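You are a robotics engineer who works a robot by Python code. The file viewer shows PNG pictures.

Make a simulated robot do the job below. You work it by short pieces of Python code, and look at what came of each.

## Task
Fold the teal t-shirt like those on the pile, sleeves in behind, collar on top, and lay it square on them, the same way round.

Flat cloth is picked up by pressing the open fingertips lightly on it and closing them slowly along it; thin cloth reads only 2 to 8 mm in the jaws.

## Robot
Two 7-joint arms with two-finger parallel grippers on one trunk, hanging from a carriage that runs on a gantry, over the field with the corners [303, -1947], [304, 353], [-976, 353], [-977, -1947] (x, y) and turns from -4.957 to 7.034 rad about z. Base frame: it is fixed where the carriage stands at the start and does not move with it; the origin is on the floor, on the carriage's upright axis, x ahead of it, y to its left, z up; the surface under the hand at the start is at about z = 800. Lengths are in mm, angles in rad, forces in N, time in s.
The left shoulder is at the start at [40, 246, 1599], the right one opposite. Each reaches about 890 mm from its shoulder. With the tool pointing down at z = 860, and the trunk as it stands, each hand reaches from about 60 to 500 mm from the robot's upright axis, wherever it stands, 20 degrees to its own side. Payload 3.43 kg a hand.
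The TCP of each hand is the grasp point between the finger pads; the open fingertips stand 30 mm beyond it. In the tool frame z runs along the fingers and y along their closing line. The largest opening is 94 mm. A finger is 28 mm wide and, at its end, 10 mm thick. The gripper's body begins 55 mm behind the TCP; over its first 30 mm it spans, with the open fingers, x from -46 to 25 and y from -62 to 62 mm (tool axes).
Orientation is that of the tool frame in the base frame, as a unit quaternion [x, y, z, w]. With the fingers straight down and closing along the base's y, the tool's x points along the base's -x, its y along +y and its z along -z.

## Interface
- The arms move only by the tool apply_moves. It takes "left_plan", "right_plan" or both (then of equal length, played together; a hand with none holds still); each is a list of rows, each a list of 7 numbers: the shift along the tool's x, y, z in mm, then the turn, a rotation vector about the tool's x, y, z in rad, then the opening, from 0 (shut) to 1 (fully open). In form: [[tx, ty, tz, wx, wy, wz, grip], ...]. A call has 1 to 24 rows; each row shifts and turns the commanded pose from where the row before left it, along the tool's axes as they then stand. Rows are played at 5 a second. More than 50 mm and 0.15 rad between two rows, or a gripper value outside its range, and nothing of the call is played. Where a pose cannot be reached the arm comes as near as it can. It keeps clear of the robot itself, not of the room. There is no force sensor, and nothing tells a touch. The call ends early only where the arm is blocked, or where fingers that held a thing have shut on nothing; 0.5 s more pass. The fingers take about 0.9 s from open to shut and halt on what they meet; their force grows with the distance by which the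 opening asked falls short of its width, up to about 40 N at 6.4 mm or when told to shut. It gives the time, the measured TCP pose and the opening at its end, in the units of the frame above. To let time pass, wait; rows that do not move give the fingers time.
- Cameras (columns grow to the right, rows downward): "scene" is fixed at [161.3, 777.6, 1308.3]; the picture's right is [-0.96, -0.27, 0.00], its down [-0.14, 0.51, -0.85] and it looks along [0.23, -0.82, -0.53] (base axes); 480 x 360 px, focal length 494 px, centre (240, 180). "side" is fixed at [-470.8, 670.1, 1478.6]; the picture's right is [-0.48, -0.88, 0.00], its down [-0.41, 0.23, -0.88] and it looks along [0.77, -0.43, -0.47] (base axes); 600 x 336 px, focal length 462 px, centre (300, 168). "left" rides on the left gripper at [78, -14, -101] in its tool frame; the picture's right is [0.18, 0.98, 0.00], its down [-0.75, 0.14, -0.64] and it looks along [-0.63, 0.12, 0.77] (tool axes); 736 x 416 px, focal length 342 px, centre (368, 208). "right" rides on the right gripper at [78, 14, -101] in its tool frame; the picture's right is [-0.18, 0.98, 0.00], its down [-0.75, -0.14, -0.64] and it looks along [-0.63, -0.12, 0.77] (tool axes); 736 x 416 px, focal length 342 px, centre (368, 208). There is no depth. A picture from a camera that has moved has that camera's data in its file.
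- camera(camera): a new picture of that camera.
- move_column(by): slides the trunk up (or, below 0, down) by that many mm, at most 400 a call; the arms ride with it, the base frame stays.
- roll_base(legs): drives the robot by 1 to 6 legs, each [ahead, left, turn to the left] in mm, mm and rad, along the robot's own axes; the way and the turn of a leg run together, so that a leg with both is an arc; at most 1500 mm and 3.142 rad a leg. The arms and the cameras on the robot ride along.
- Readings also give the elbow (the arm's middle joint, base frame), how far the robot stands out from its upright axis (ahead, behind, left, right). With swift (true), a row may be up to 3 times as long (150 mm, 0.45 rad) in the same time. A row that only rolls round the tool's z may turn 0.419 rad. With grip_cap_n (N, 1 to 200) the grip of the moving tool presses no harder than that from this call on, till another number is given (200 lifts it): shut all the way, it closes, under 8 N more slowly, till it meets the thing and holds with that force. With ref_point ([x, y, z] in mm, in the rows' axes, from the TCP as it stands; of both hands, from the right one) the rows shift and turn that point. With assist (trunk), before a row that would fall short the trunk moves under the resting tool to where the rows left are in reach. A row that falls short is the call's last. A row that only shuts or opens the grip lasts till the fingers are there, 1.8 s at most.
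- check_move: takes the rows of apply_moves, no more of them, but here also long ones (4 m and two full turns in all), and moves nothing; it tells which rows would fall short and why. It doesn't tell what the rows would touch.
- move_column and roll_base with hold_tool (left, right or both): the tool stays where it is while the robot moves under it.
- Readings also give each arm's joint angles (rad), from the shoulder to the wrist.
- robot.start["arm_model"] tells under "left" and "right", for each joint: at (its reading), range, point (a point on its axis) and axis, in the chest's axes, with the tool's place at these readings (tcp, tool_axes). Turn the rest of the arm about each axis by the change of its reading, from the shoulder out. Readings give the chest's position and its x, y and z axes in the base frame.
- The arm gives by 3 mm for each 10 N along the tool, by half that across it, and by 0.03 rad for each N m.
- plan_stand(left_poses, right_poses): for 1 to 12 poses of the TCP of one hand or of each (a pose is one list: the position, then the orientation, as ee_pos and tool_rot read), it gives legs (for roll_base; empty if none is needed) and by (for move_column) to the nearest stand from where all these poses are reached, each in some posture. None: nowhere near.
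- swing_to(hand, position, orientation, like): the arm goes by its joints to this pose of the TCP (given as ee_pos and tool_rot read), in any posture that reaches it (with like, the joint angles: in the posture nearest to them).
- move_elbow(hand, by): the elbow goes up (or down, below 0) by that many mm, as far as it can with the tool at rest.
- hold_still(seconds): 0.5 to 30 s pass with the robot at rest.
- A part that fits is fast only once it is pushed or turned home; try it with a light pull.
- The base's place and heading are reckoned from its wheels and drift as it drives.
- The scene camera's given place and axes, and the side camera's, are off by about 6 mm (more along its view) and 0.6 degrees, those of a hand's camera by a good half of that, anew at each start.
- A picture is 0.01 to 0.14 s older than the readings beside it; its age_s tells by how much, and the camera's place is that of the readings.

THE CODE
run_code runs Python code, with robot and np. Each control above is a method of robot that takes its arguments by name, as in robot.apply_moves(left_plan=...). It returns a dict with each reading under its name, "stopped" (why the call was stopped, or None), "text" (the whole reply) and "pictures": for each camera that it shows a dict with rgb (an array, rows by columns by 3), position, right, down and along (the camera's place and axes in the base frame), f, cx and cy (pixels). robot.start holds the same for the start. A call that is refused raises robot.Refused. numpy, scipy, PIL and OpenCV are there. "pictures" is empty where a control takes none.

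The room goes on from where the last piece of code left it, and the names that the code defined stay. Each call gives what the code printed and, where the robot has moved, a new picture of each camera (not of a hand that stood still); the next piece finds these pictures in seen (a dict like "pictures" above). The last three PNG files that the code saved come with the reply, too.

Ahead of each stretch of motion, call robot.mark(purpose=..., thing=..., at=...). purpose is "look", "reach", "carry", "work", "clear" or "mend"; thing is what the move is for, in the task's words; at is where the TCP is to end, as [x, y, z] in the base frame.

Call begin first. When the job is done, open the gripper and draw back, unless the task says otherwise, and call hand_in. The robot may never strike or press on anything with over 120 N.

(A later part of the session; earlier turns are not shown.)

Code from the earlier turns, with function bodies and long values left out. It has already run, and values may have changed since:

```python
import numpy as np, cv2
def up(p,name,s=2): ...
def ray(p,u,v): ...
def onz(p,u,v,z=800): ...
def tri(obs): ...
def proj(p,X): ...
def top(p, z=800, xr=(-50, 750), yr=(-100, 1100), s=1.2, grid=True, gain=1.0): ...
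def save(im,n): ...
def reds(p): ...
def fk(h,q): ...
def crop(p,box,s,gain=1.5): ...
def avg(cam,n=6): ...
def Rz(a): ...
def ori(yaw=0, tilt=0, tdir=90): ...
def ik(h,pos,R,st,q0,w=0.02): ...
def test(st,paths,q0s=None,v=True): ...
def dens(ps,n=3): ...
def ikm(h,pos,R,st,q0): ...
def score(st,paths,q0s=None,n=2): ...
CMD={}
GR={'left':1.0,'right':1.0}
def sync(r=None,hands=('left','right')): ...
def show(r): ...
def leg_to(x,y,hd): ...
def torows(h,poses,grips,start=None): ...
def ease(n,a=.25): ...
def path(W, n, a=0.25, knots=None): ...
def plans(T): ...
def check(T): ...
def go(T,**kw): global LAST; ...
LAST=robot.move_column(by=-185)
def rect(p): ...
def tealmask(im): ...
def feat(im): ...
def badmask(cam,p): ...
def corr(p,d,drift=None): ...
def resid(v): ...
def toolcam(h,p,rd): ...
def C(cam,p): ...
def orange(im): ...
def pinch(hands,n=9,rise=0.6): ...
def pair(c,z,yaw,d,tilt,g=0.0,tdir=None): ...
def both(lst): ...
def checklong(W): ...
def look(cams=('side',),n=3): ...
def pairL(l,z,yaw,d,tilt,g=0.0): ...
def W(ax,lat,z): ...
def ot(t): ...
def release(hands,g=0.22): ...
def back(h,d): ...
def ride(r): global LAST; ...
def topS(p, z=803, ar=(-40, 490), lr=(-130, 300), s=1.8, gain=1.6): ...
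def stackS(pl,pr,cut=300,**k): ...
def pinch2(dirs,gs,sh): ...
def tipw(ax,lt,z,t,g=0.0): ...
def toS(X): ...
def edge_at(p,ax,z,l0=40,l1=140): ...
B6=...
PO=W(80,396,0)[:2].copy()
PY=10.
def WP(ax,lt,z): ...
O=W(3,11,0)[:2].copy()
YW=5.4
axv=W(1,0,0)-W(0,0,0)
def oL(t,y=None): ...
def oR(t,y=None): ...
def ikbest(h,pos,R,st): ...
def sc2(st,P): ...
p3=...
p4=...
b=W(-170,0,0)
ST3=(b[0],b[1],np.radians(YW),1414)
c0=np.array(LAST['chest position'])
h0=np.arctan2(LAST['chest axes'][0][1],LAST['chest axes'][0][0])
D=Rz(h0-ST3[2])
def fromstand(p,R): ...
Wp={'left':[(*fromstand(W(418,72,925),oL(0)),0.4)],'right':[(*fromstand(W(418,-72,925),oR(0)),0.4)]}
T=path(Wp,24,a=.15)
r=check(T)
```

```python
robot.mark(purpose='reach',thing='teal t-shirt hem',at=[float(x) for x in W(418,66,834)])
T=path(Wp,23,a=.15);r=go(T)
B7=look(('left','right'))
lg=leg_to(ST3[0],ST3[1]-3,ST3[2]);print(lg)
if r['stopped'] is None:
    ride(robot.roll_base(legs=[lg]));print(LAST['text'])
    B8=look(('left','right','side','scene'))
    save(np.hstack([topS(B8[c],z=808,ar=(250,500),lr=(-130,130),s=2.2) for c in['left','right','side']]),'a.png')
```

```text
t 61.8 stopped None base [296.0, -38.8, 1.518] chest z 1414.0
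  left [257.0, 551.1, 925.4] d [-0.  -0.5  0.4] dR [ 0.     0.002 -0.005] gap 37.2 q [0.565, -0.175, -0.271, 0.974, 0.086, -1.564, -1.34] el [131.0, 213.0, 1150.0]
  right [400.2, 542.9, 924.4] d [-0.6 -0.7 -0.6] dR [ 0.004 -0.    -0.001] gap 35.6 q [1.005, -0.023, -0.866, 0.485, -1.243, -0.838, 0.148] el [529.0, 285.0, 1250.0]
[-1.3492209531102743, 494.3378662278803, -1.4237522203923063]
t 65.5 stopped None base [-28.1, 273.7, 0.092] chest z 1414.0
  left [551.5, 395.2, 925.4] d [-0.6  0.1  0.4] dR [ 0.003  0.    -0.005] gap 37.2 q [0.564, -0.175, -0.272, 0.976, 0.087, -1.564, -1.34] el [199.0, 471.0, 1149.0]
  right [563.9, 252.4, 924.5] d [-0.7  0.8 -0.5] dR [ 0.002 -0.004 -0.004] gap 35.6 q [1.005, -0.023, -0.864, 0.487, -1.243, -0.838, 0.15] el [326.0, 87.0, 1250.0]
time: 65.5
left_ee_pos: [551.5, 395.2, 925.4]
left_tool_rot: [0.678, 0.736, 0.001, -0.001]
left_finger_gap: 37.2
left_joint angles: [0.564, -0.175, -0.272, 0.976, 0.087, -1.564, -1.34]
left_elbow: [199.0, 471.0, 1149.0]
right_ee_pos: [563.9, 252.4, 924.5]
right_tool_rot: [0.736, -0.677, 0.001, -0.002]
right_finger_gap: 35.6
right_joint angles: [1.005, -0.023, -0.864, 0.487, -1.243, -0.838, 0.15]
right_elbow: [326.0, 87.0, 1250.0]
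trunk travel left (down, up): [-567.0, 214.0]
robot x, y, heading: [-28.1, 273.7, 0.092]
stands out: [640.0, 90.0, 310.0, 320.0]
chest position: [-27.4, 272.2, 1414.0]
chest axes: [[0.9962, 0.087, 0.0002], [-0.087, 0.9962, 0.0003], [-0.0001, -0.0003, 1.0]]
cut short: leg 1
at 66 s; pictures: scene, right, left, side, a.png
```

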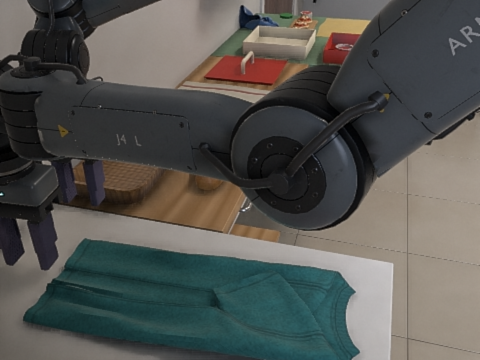

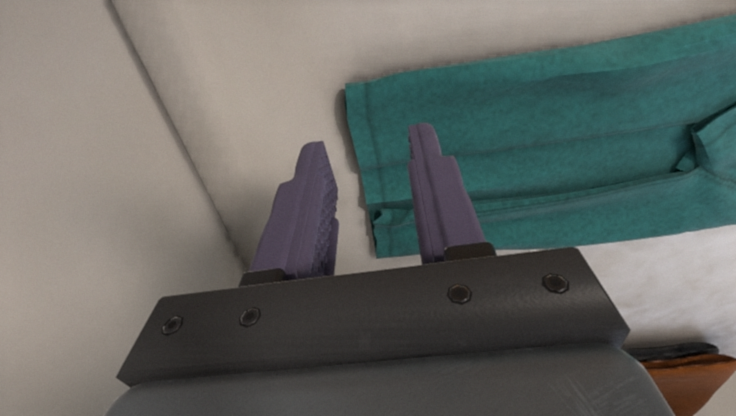

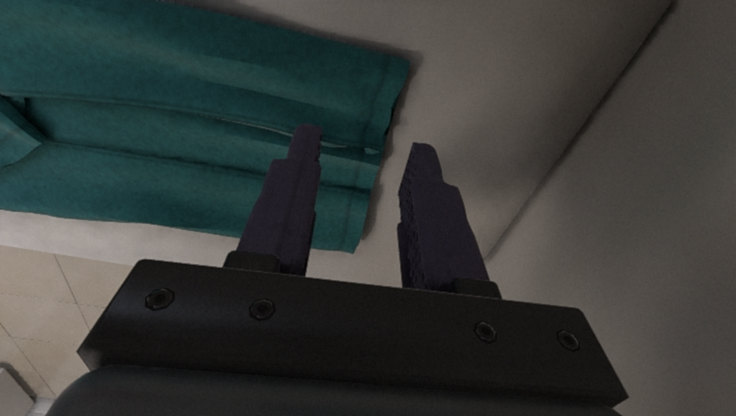

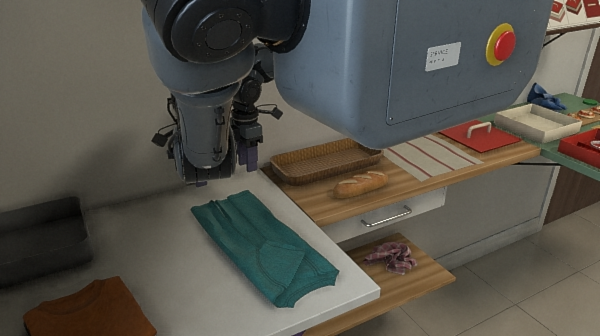

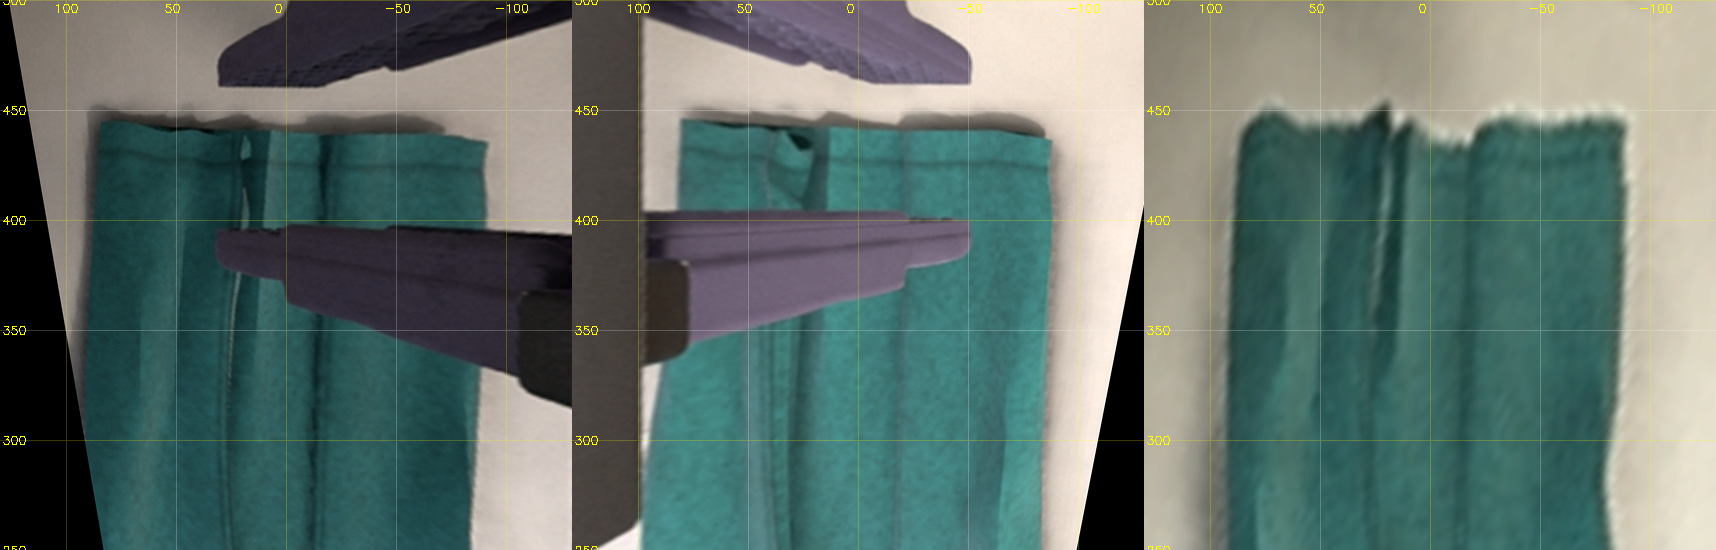

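```python
def tipo(ax,lt,z,R,g=0.0): return (W(ax,lt,z)-R.apply([0,0,30]),R,g)
def fold3(l,o,da=0):
    return [tipo(a+da,l,z,o(t)) for a,z,t in[(385,845,0),(320,925,0),(232,968,8),(135,915,20),(62,832,30)]]
Wp={'left':[(W(421,64,831.8),oL(0),0.4)],'right':[(W(416.5,-69,831.8),oR(0),0.4)]}
checklong({'left':Wp['left']+fold3(68,oL),'right':Wp['right']+fold3(-69,oR)})
T=path(Wp,7,a=.5);r=check(T)
```

```text
every row is in reach
left_plan max step 20.7 mm 0.002 rad
right_plan max step 21.0 mm 0.002 rad
every row is in reach
at 66 s; pictures: scene, side
```

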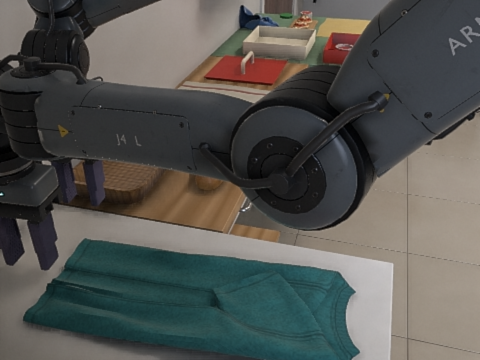

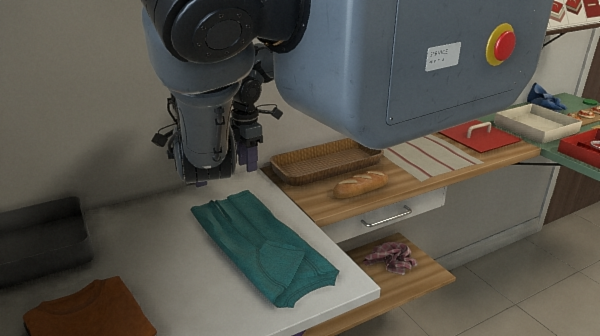

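```python
robot.mark(purpose='reach',thing='teal t-shirt hem',at=[float(x) for x in W(421,64,832)])
r=go(T)
```

```text
t 67.4 stopped None base [-28.1, 273.2, 0.094] chest z 1415.2
  left [550.1, 396.3, 834.7] d [-0.1 -0.4  2.9] dR [ 0.003  0.    -0.002] gap 37.2 q [0.684, -0.209, -0.222, 0.506, 0.056, -1.218, -1.316] el [229.0, 464.0, 1179.0]
  right [560.3, 265.1, 835.1] d [2.1 1.2 3.3] dR [ 0.004 -0.004 -0.002] gap 35.6 q [0.888, -0.185, -0.471, 0.178, -0.48, -0.997, -0.721] el [300.0, 130.0, 1229.0]
at 67 s; pictures: scene, right, left, side
```

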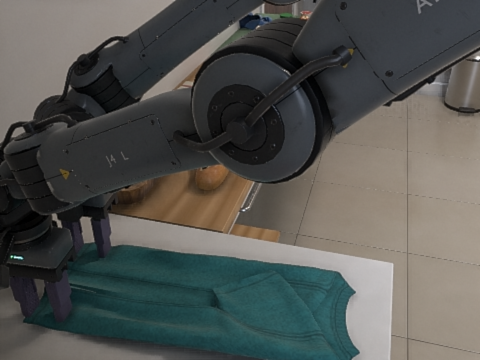

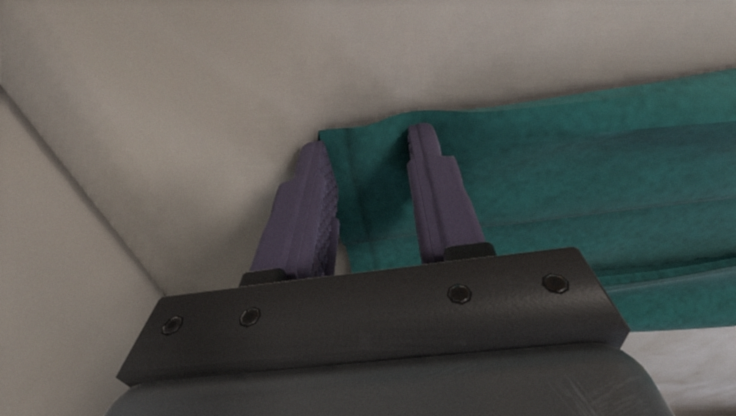

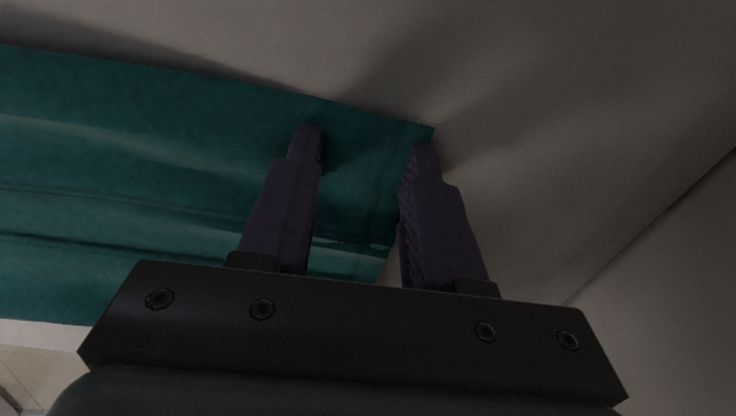

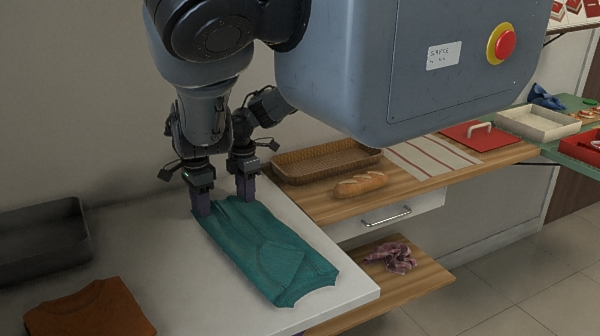

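```python
r=pinch2({'left':-axv,'right':-axv},[.33,.265,.2,.135,0,0,0],[2,5,8,11,14,16,16])
B9=look(('left','right','side','scene'))
save(np.hstack([np.array(crop(B9['left'],(220,60,470,260),3,2.8)),np.array(crop(B9['right'],(270,60,520,260),3,2.0))]),'a.png')
save(np.hstack([topS(B9['side'],z=808,lr=(-130,130),s=2),topS(B9['scene'],z=808,lr=(-130,130),s=2)]),'b.png')
```

```text
t 69.0 stopped None base [-28.1, 273.2, 0.094] chest z 1413.8
  left [536.7, 395.1, 835.6] d [ 2.5 -0.1  3.8] dR [ 0.003 -0.006 -0.004] gap 6.5 q [0.581, -0.19, -0.251, 0.688, 0.072, -1.292, -1.323] el [203.0, 467.0, 1154.0]
  right [545.9, 264.5, 835.4] d [3.6 2.1 3.6] dR [ 0.005 -0.013 -0.004] gap 7.8 q [0.764, -0.101, -0.534, 0.464, -0.661, -1.084, -0.504] el [280.0, 102.0, 1190.0]
at 69 s; pictures: scene, right, left, side, a.png, b.png
```

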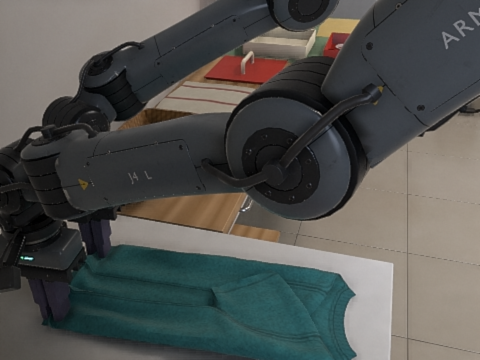

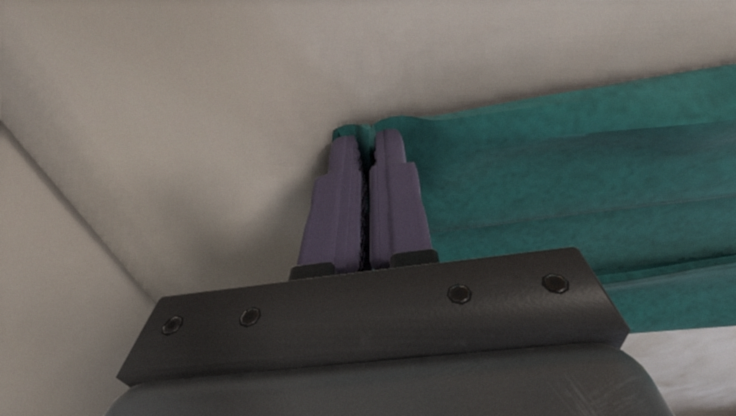

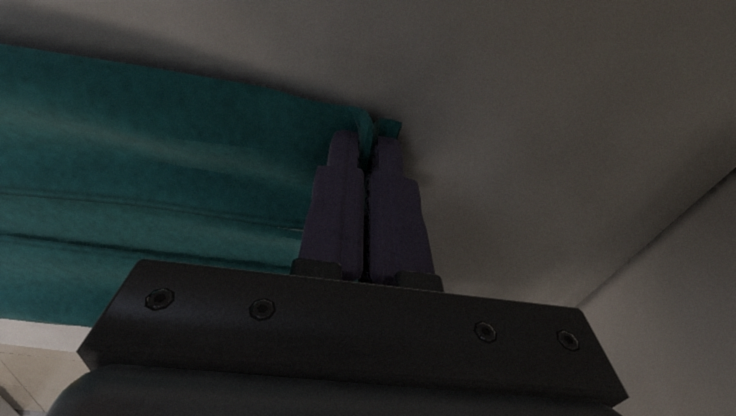

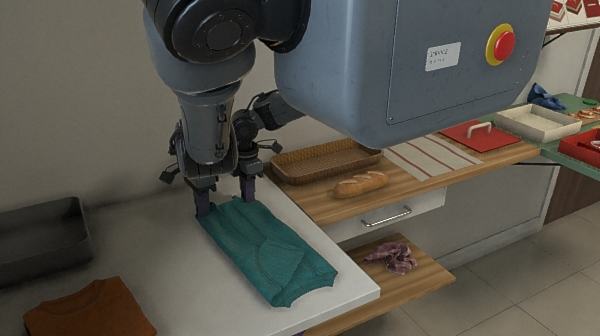

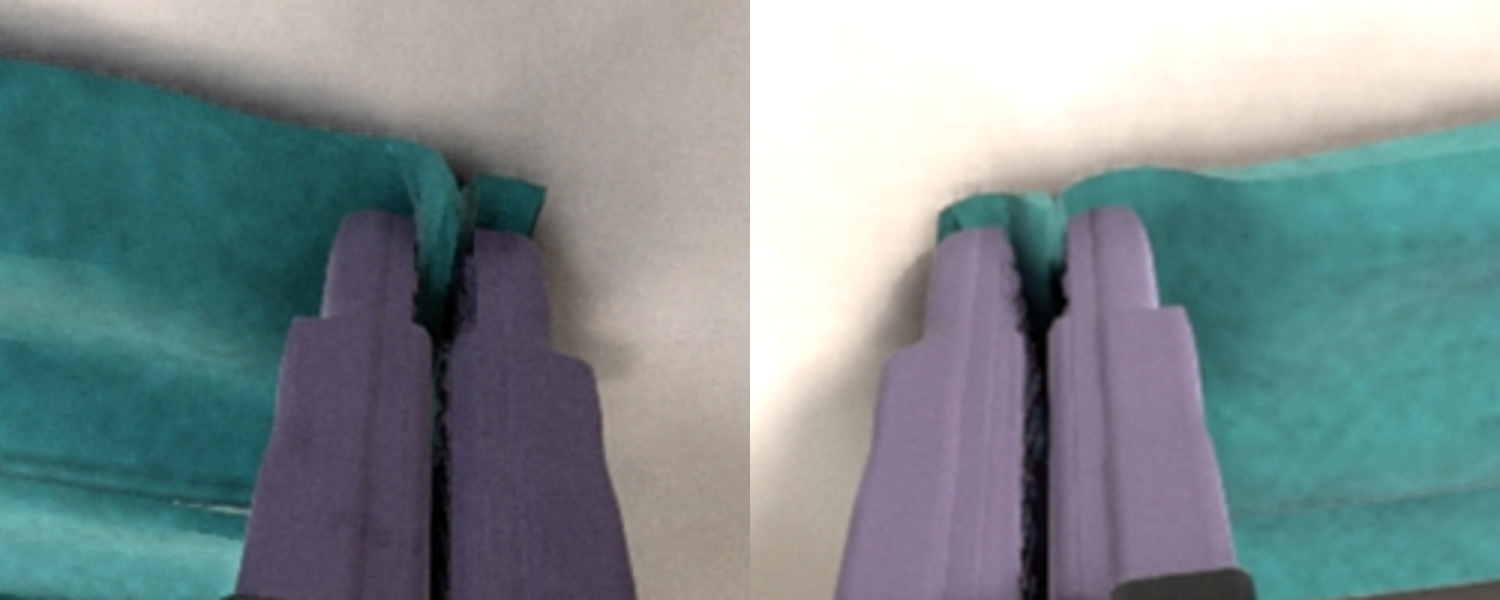

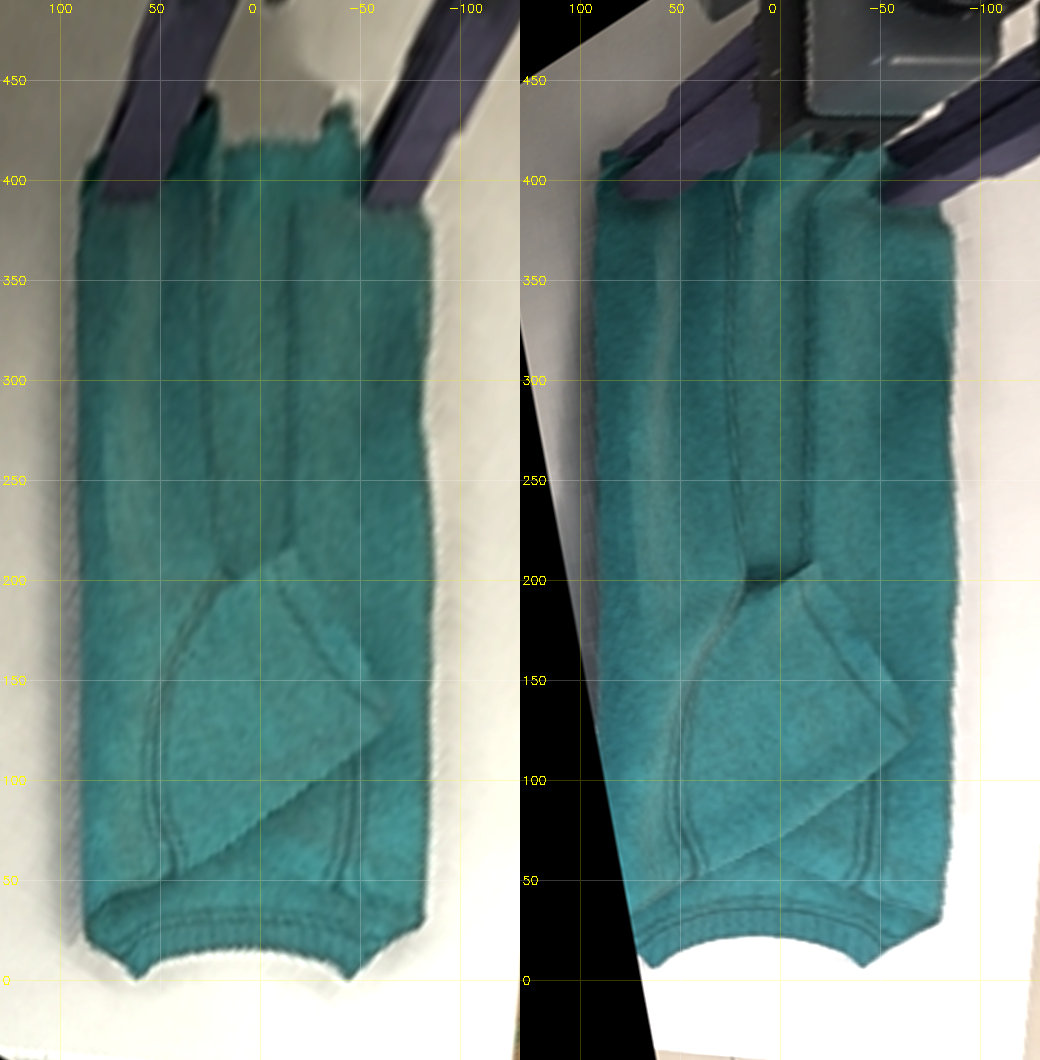

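```python
pts=[(386,845,0),(321,925,0),(233,966,8),(140,915,20),(74,827,30)]
Wp={'left':[tipo(a,l,z,oL(t)) for (a,z,t),l in zip(pts,[66,69,71,73,73])],'right':[tipo(a+da,l,z,oR(t)) for (a,z,t),l,da in zip(pts,[-68,-67,-65.5,-64,-64],[-3,-2,0,1,2])]}
T=path(Wp,24,a=.2);r=check(T)
if 'every row' in r['text']:
    robot.mark(purpose='work',thing='teal t-shirt',at=[float(x) for x in Wp['left'][-1][0]])
    r=go(T)
    B10=look(('left','right','side','scene'))
    save(np.hstack([topS(B10[c],z=812,ar=(-40,300),lr=(-130,130),s=1.8) for c in['side','scene','left','right']]),'b.png')
```

```text
left_plan max step 25.1 mm 0.043 rad
right_plan max step 24.9 mm 0.043 rad
every row is in reach
t 75.0 stopped None base [-28.1, 273.2, 0.094] chest z 1413.8
  left [188.3, 373.0, 853.9] d [-0.6  1.4  0.9] dR [-0.     0.001 -0.001] gap 6.2 q [0.834, 0.44, -2.328, 1.969, 0.387, -1.431, 0.293] el [199.0, 663.0, 1186.0]
  right [203.4, 236.2, 851.5] d [-0.4  0.8 -1.5] dR [-0.001 -0.003 -0.004] gap 5.0 q [0.805, 0.389, -2.152, 1.925, -0.244, -1.449, 0.773] el [264.0, -55.0, 1177.0]
at 82 s; pictures: scene, right, left, side, b.png
```

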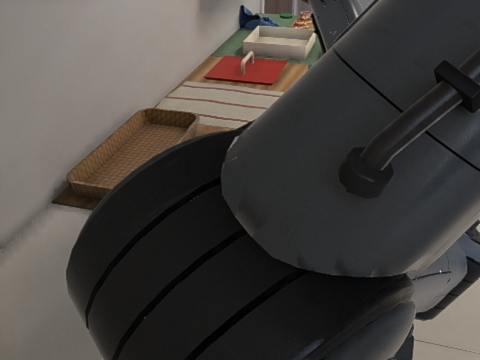

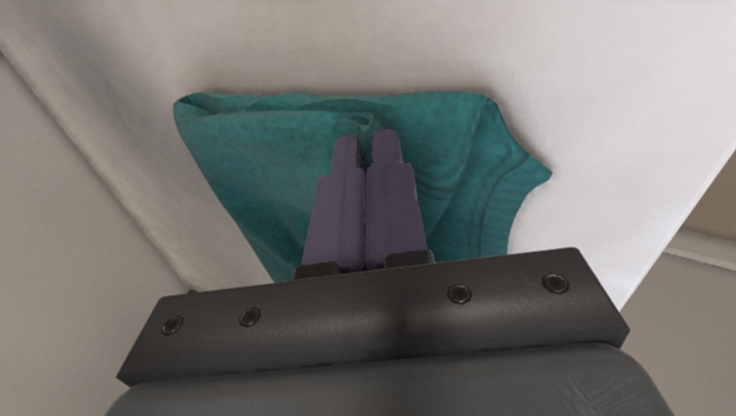

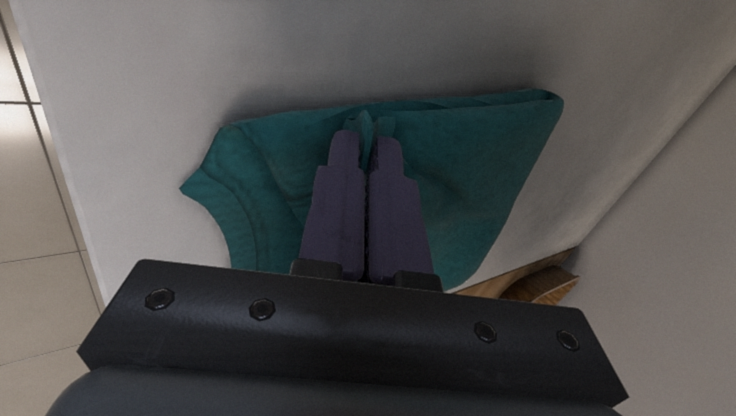

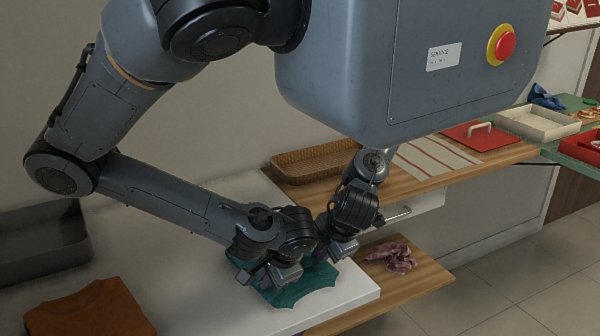

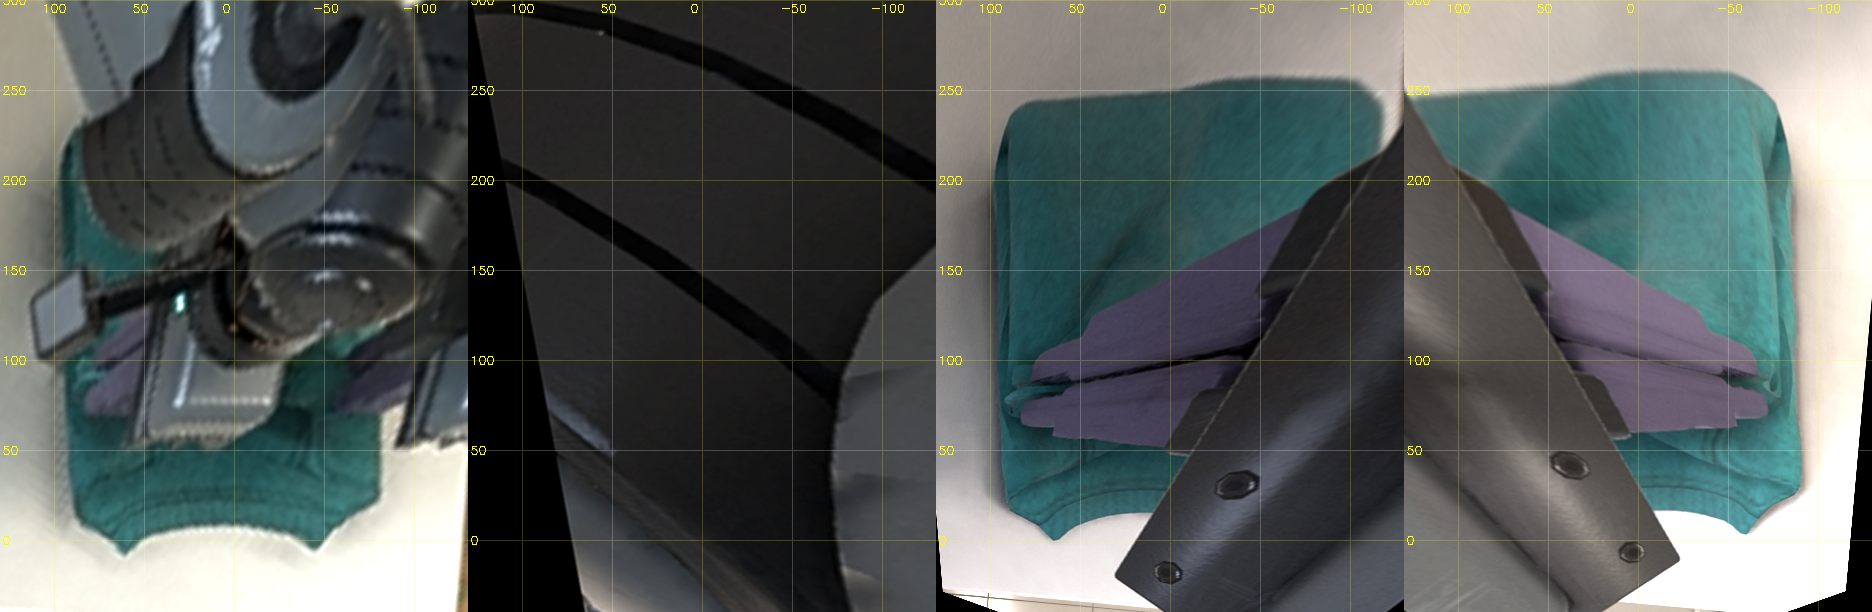

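```python
pts=[(55,827,25),(30,825,17),(14,828,12),(14,865,8)]
Wp={'left':[tipo(a,73,z,oL(t),.2) for a,z,t in pts],'right':[tipo(a+2,-64,z+1,oR(t),.2) for a,z,t in pts]}
GRs=dict(GR);GR.update(left=.2,right=.2);T=path(Wp,12,a=.2);GR.update(GRs);r=check(T)
if 'every row' in r['text']:
    robot.mark(purpose='clear',thing='teal t-shirt',at=[float(x) for x in Wp['left'][-1][0]])
    release(['left','right'],.2)
    r=go(T)
    B11=look(('left','right','side'),1)
    save(np.hstack([topS(B11[c],z=815,ar=(-40,300),lr=(-130,130),s=2) for c in['side','left','right']]),'b.png')
```

```text
left_plan max step 15.0 mm 0.041 rad
right_plan max step 15.0 mm 0.041 rad
every row is in reach
t 89.5 stopped None base [-28.1, 273.2, 0.094] chest z 1413.7
  left [188.1, 373.0, 854.0] d [-0.8  1.4  1. ] dR [-0.001  0.001  0.001] gap 19.2 q [0.834, 0.44, -2.327, 1.97, 0.386, -1.431, 0.293] el [199.0, 663.0, 1186.0]
  right [203.4, 236.4, 851.6] d [-0.4  1.  -1.4] dR [-0.003 -0.006 -0.004] gap 18.9 q [0.805, 0.387, -2.152, 1.923, -0.244, -1.45, 0.775] el [264.0, -54.0, 1177.0]
t 92.4 stopped None base [-28.1, 273.2, 0.094] chest z 1414.2
  left [138.7, 368.6, 895.2] d [-1.3  1.6  0.5] dR [-0.    -0.002 -0.005] gap 19.2 q [-0.134, 0.611, -1.103, 2.164, -0.096, -1.499, -0.281] el [-49.0, 689.0, 1121.0]
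  right [154.0, 231.7, 893.6] d [-0.8  0.9 -2.1] dR [-0.001 -0.005  0.001] gap 18.9 q [-0.147, 0.449, -0.939, 2.086, -0.787, -1.55, 0.218] el [18.0, -97.0, 1099.0]
at 92 s; pictures: scene, right, left, side, b.png
```

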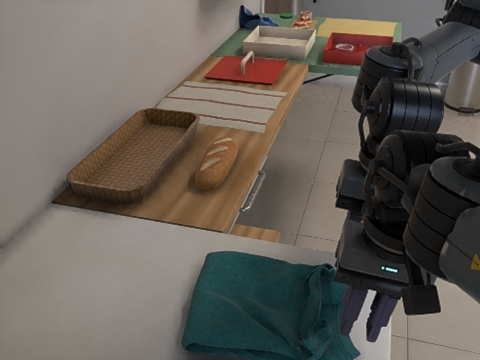

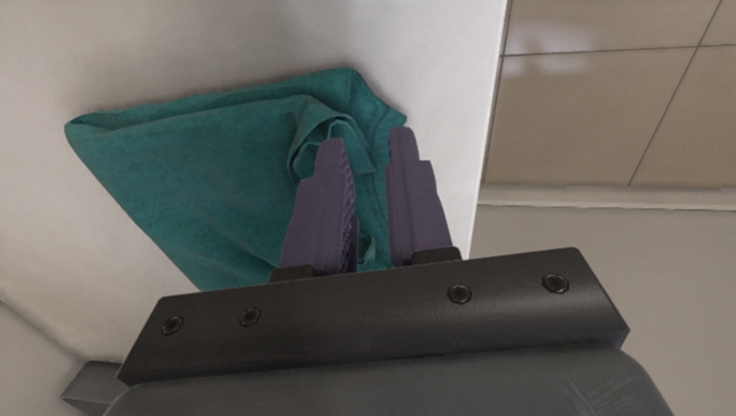

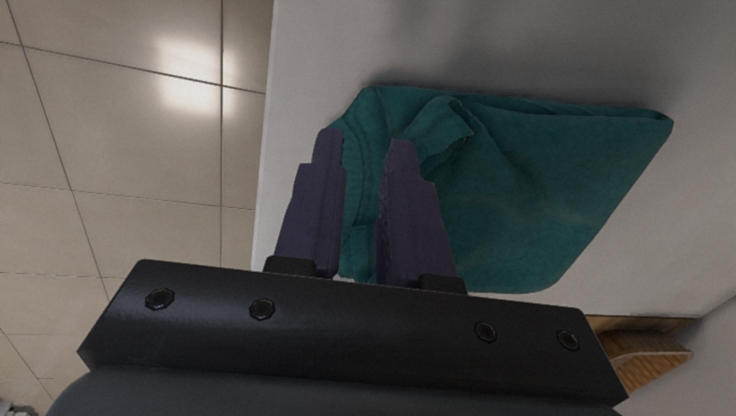

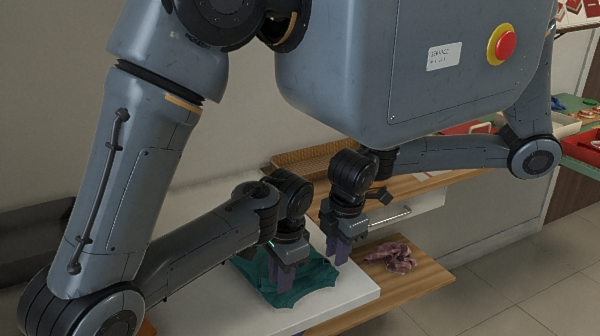

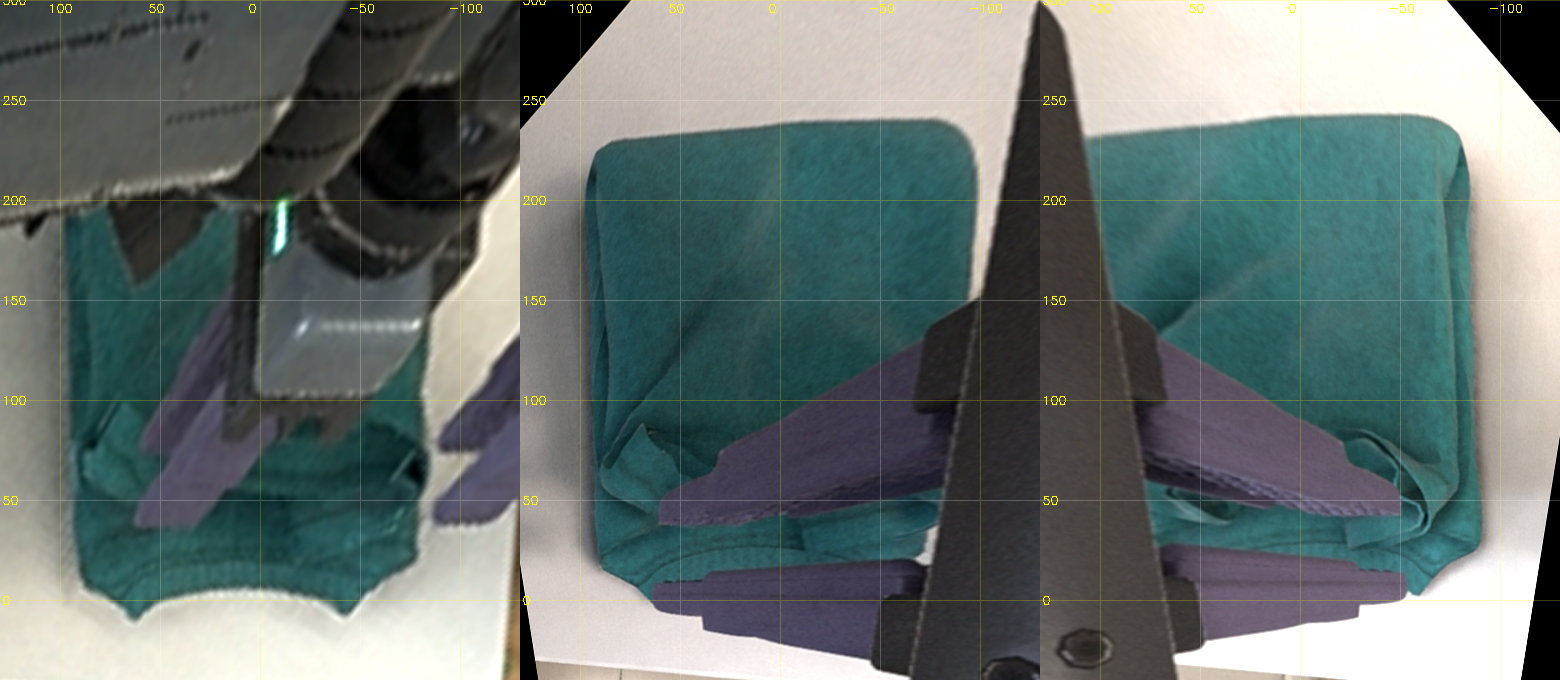

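```python
B11=look(('left','right','side','scene'),3)
save(np.hstack([np.array(crop(B11['left'],(310,70,510,290),4,2.8)),np.array(crop(B11['right'],(240,60,440,280),4,2.0))]),'a.png')
save(np.hstack([np.array(crop(B11['scene'],(175,240,375,360),5,2.2)),np.array(crop(B11['side'],(225,220,345,320),6,2.2))]),'b.png')
print(LAST['time'],robot.camera(camera='side')['time'])
```

```text
Traceback (most recent call last):
  File "code40", line 5, in <module>
    print(LAST['time'],robot.camera(camera='side')['time'])
                       ~~~~~~~~~~~~~~~~~~~~~~~~~~~^^^^^^^^
KeyError: 'time'
at 92 s; pictures: a.png, b.png
```

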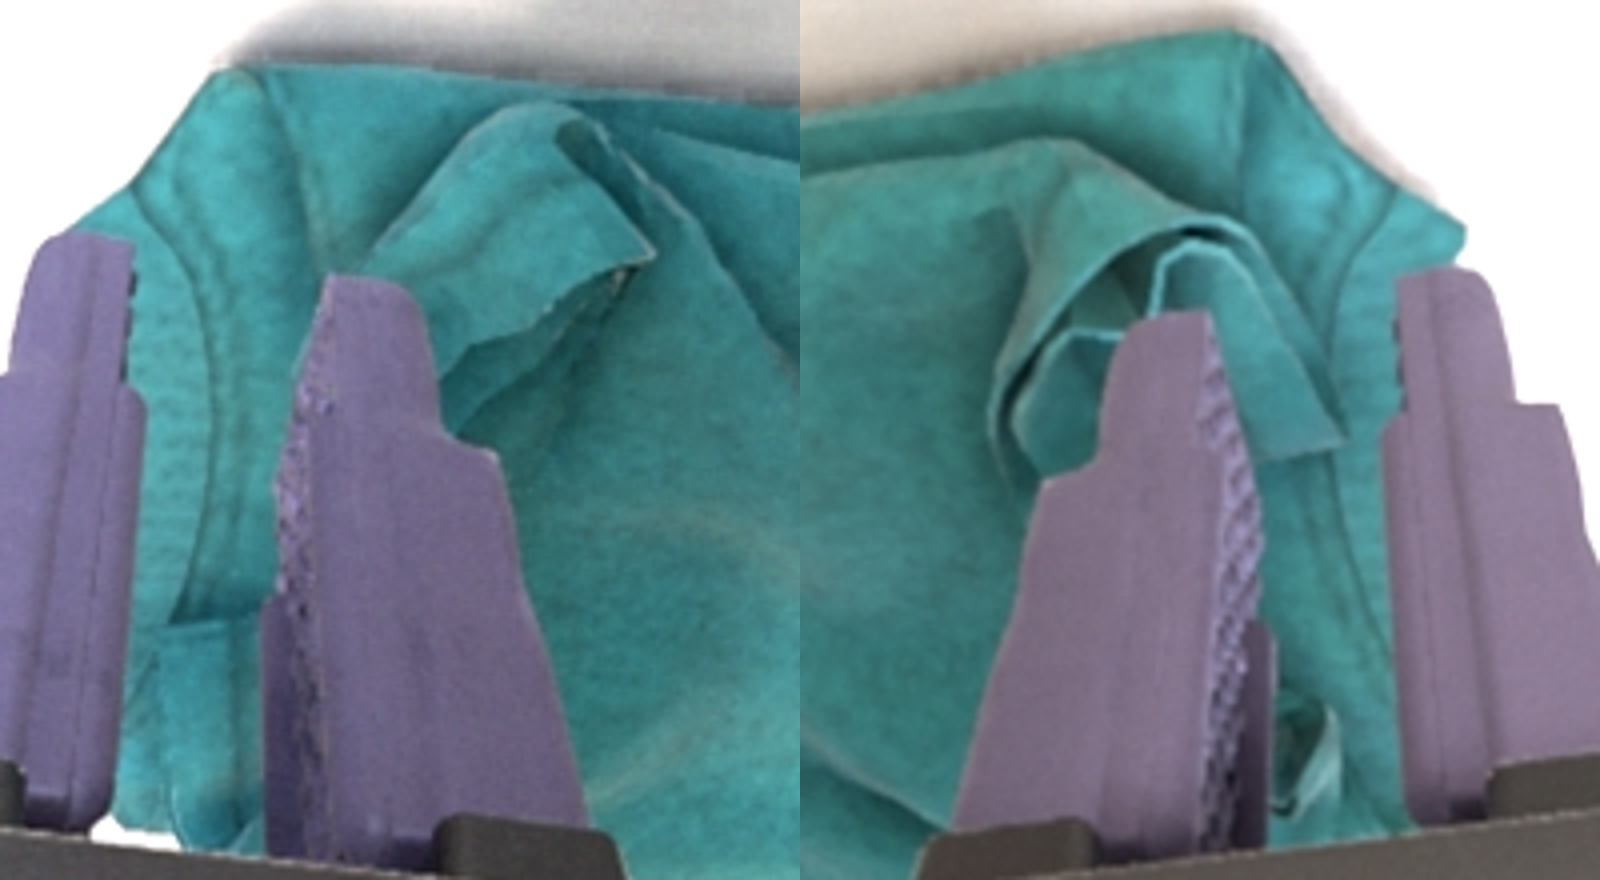

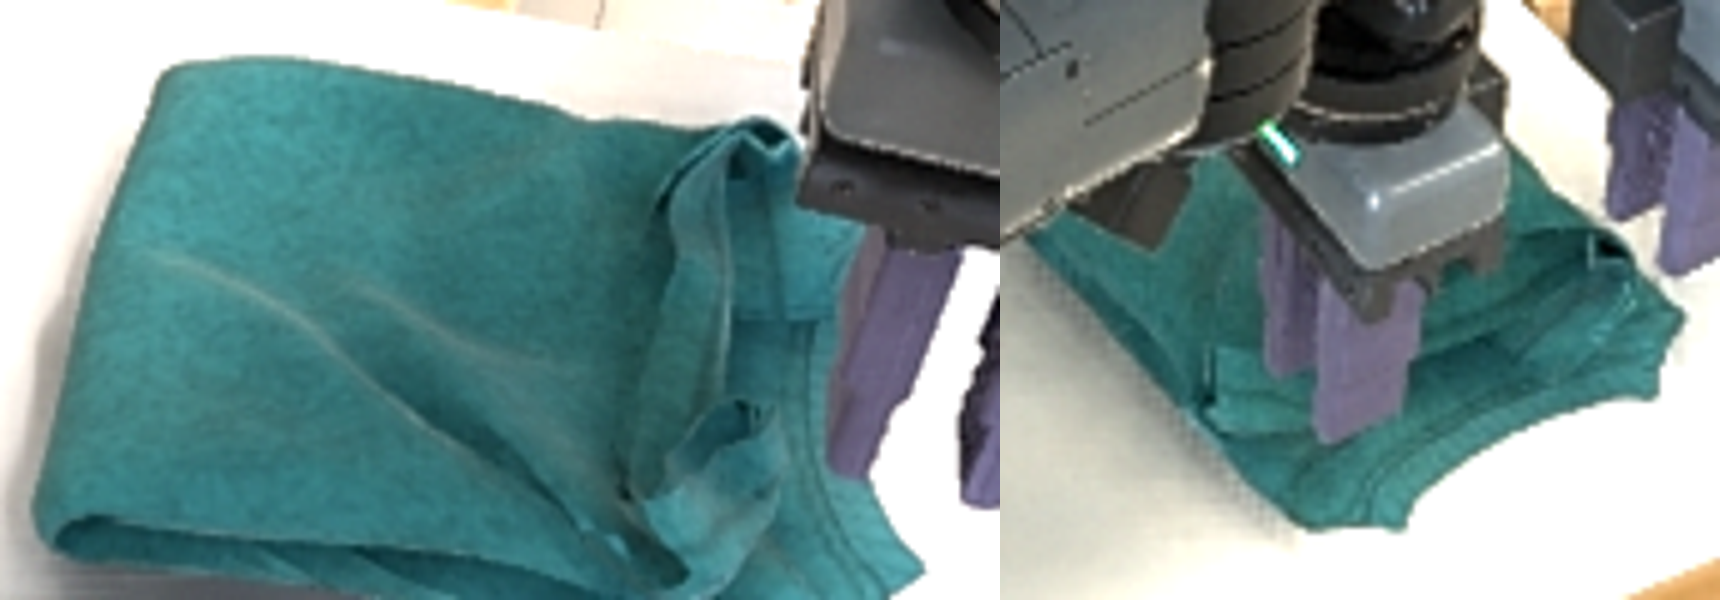

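```python
print([np.round(x,1) for x in(toS(tri([(B11['left'],473.75,133.75),(B11['side'],260.8,277.8),(B11['scene'],301.4,339.4)])[0]),)],tri([(B11['left'],473.75,133.75),(B11['side'],260.8,277.8),(B11['scene'],301.4,339.4)])[1])
def rectS(p,z,ar,lr,s):
    q=dict(p);Ri=Rz(-np.radians(YW));q['position']=Ri.apply(np.array(p['position'])-[O[0],O[1],0])
    for k in['right','down','along']:q[k]=Ri.apply(p[k])
    return top(q,z=z,xr=ar,yr=lr,s=s,grid=False)
def sweep(ps,ar,lr,zs,s=1.5,win=7):
    sc=[]
    for z in zs:
        F=[];M=[]
        for p in ps:
            im=rectS(p,z,ar,lr,s);a=np.log(im[...,1].astype('f')+3);a=cv2.GaussianBlur(a,(0,0),1.0*s)-cv2.GaussianBlur(a,(0,0),3*s);F.append(np.clip(a,-.03,.03));M.append(cv2.erode(tealmask(im).astype('uint8'),np.ones((5,5))).astype('f'))
        num=0;den=0
        for i in range(len(ps)):
            for j in range(i):
                m=M[i]*M[j];g=lambda x:cv2.GaussianBlur(x*m,(0,0),win*s)
                w=(g(np.ones_like(m))>.5);num=num+w*g(F[i]*F[j])/np.sqrt(g(F[i]**2)*g(F[j]**2)+1e-12);den=den+w
        sc.append(num/np.maximum(den,1))
    sc=np.array(sc);return np.array(zs)[sc.argmax(0)],sc.max(0)
def table(Z,Q,ar,lr,s,axs,lts,th=.3):
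    print('    ',' '.join('%5d'%l for l in lts))
    for a in axs: print('%4d'%a,' '.join(('%5.0f'%Z[int((ar[1]-a)*s),int((lr[1]-l)*s)]) if Q[int((ar[1]-a)*s),int((lr[1]-l)*s)]>th else '    .' for l in lts))
ar,lr=(-20,270),(-110,110)
Z,Q=sweep([B11['left'],B11['right'],B11['scene']],ar,lr,np.arange(800,845,.75))
table(Z,Q,ar,lr,1.5,range(230,0,-10),range(80,-81,-10))
```

```text
[array([ 73.7,  81.6, 841.1])] [1.4, 1.2, 1.6]
        80    70    60    50    40    30    20    10     0   -10   -20   -30   -40   -50   -60   -70   -80
 230   807   807     .     .     .     .     .   816   818   820     .     .     .     .     .     .     .
 220     .   820   823   823   821   822     .     .     .     .     .     .     .     .   826     .     .
 210     .     .     .     .     .   831   832   827     .   827   828   828     .   833     .     .     .
 200   831   832   831     .     .     .     .   837     .     .   827     .   829   830     .     .     .
 190   831   832   831   831   831   831     .     .     .   820   820     .   829   829     .     .     .
 180   832   832   831   831   831   832     .     .     .   818   820   820     .   828   831     .     .
 170   833   833   832     .   833     .     .     .     .   818   820   821   821     .   831   831   824
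 160   834   834   832     .     .     .     .     .     .   818   820   821   821     .     .   830   823
 150   834   834     .     .     .     .     .     .     .   818   820   820   821   820   839   829   822
 140   833   834   834     .   828     .     .     .     .   817     .   821   822   822     .   828     .
 130   833   834   833   829   828     .     .     .   817     .   823   824   822     .   834   828     .
 120   831   832   832   832   830     .     .   816   816     .   823   824     .   826   826   827   804
 110   829   830   832   832   828     .     .   816   816   816   822   823     .   825   834     .   816
 100   829   831   832   831     .   821   816   816   816   816   834   822     .     .     .     .     .
  90   829   830     .   821   820   818   816   815     .   834   835     .     .     .   828     .   814
  80     .     .     .   823   822   819     .     .     .     .   840     .   828   828   832     .   814
  70   834   832     .   825   823     .     .     .     .     .     .     .   827   828   828     .     .
  60   832   829   826   825     .     .     .     .     .     .     .     .     .     .   828     .     .
  50   828   827   811   809   804     .     .     .     .     .     .     .     .   814   810     .   814
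  40   814   828   814   832     .   804   804     .     .     .   808   812   813   814   814     .   803
  30   832   832   804   803   802   803   812     .   844   844   844   812   813   813   817   808     .
  20   834   834   803   802   802     .     .     .     .   844     .   839     .     .     .     .     .
  10     .     .     .     .     .     .     .     .     .     .     .     .     .     .     .     .     .
at 92 s; pictures: none, as the robot has not moved
```

```python
pts=[(70,868),(108,848),(100,830),(72,827),(48,822),(26,819),(14,826),(16,862)]
Wp={'left':[tipo(a,60,z+1,oL(10),.03) for a,z in pts],'right':[tipo(a,-56,z+1,oR(10),.03) for a,z in pts]}
T=path(Wp,24,a=.1,knots=np.array([0,.14,.26,.36,.49,.61,.73,.84,1]));r=check(T)
if 'every row' in r['text']:
    robot.mark(purpose='work',thing='teal t-shirt hem',at=[float(x) for x in Wp['left'][-2][0]])
    r=go(T)
    B12=look(('left','right','side','scene'),2)
    save(np.hstack([np.array(crop(B12['left'],(310,70,510,290),4,2.8)),np.array(crop(B12['right'],(240,60,440,280),4,2.0))]),'a.png')
    save(np.hstack([np.array(crop(B12['scene'],(175,240,375,360),5,2.2)),np.array(crop(B12['side'],(225,220,345,320),6,2.2))]),'b.png')
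```

```text
left_plan max step 18.8 mm 0.011 rad
right_plan max step 18.7 mm 0.011 rad
every row is in reach
t 97.6 stopped None base [-28.1, 273.2, 0.094] chest z 1414.2
  left [140.6, 356.1, 892.7] d [-1.5  2.   0.2] dR [ 0.002  0.    -0.005] gap 2.2 q [0.012, 0.616, -1.297, 2.138, 0.035, -1.506, -0.257] el [-13.0, 692.0, 1121.0]
  right [152.6, 239.4, 890.7] d [-0.5  0.8 -1.8] dR [ 0.005 -0.005  0.001] gap 2.2 q [-0.019, 0.511, -1.136, 2.082, -0.578, -1.525, 0.194] el [54.0, -110.0, 1105.0]
at 98 s; pictures: scene, right, left, side, a.png, b.png
```

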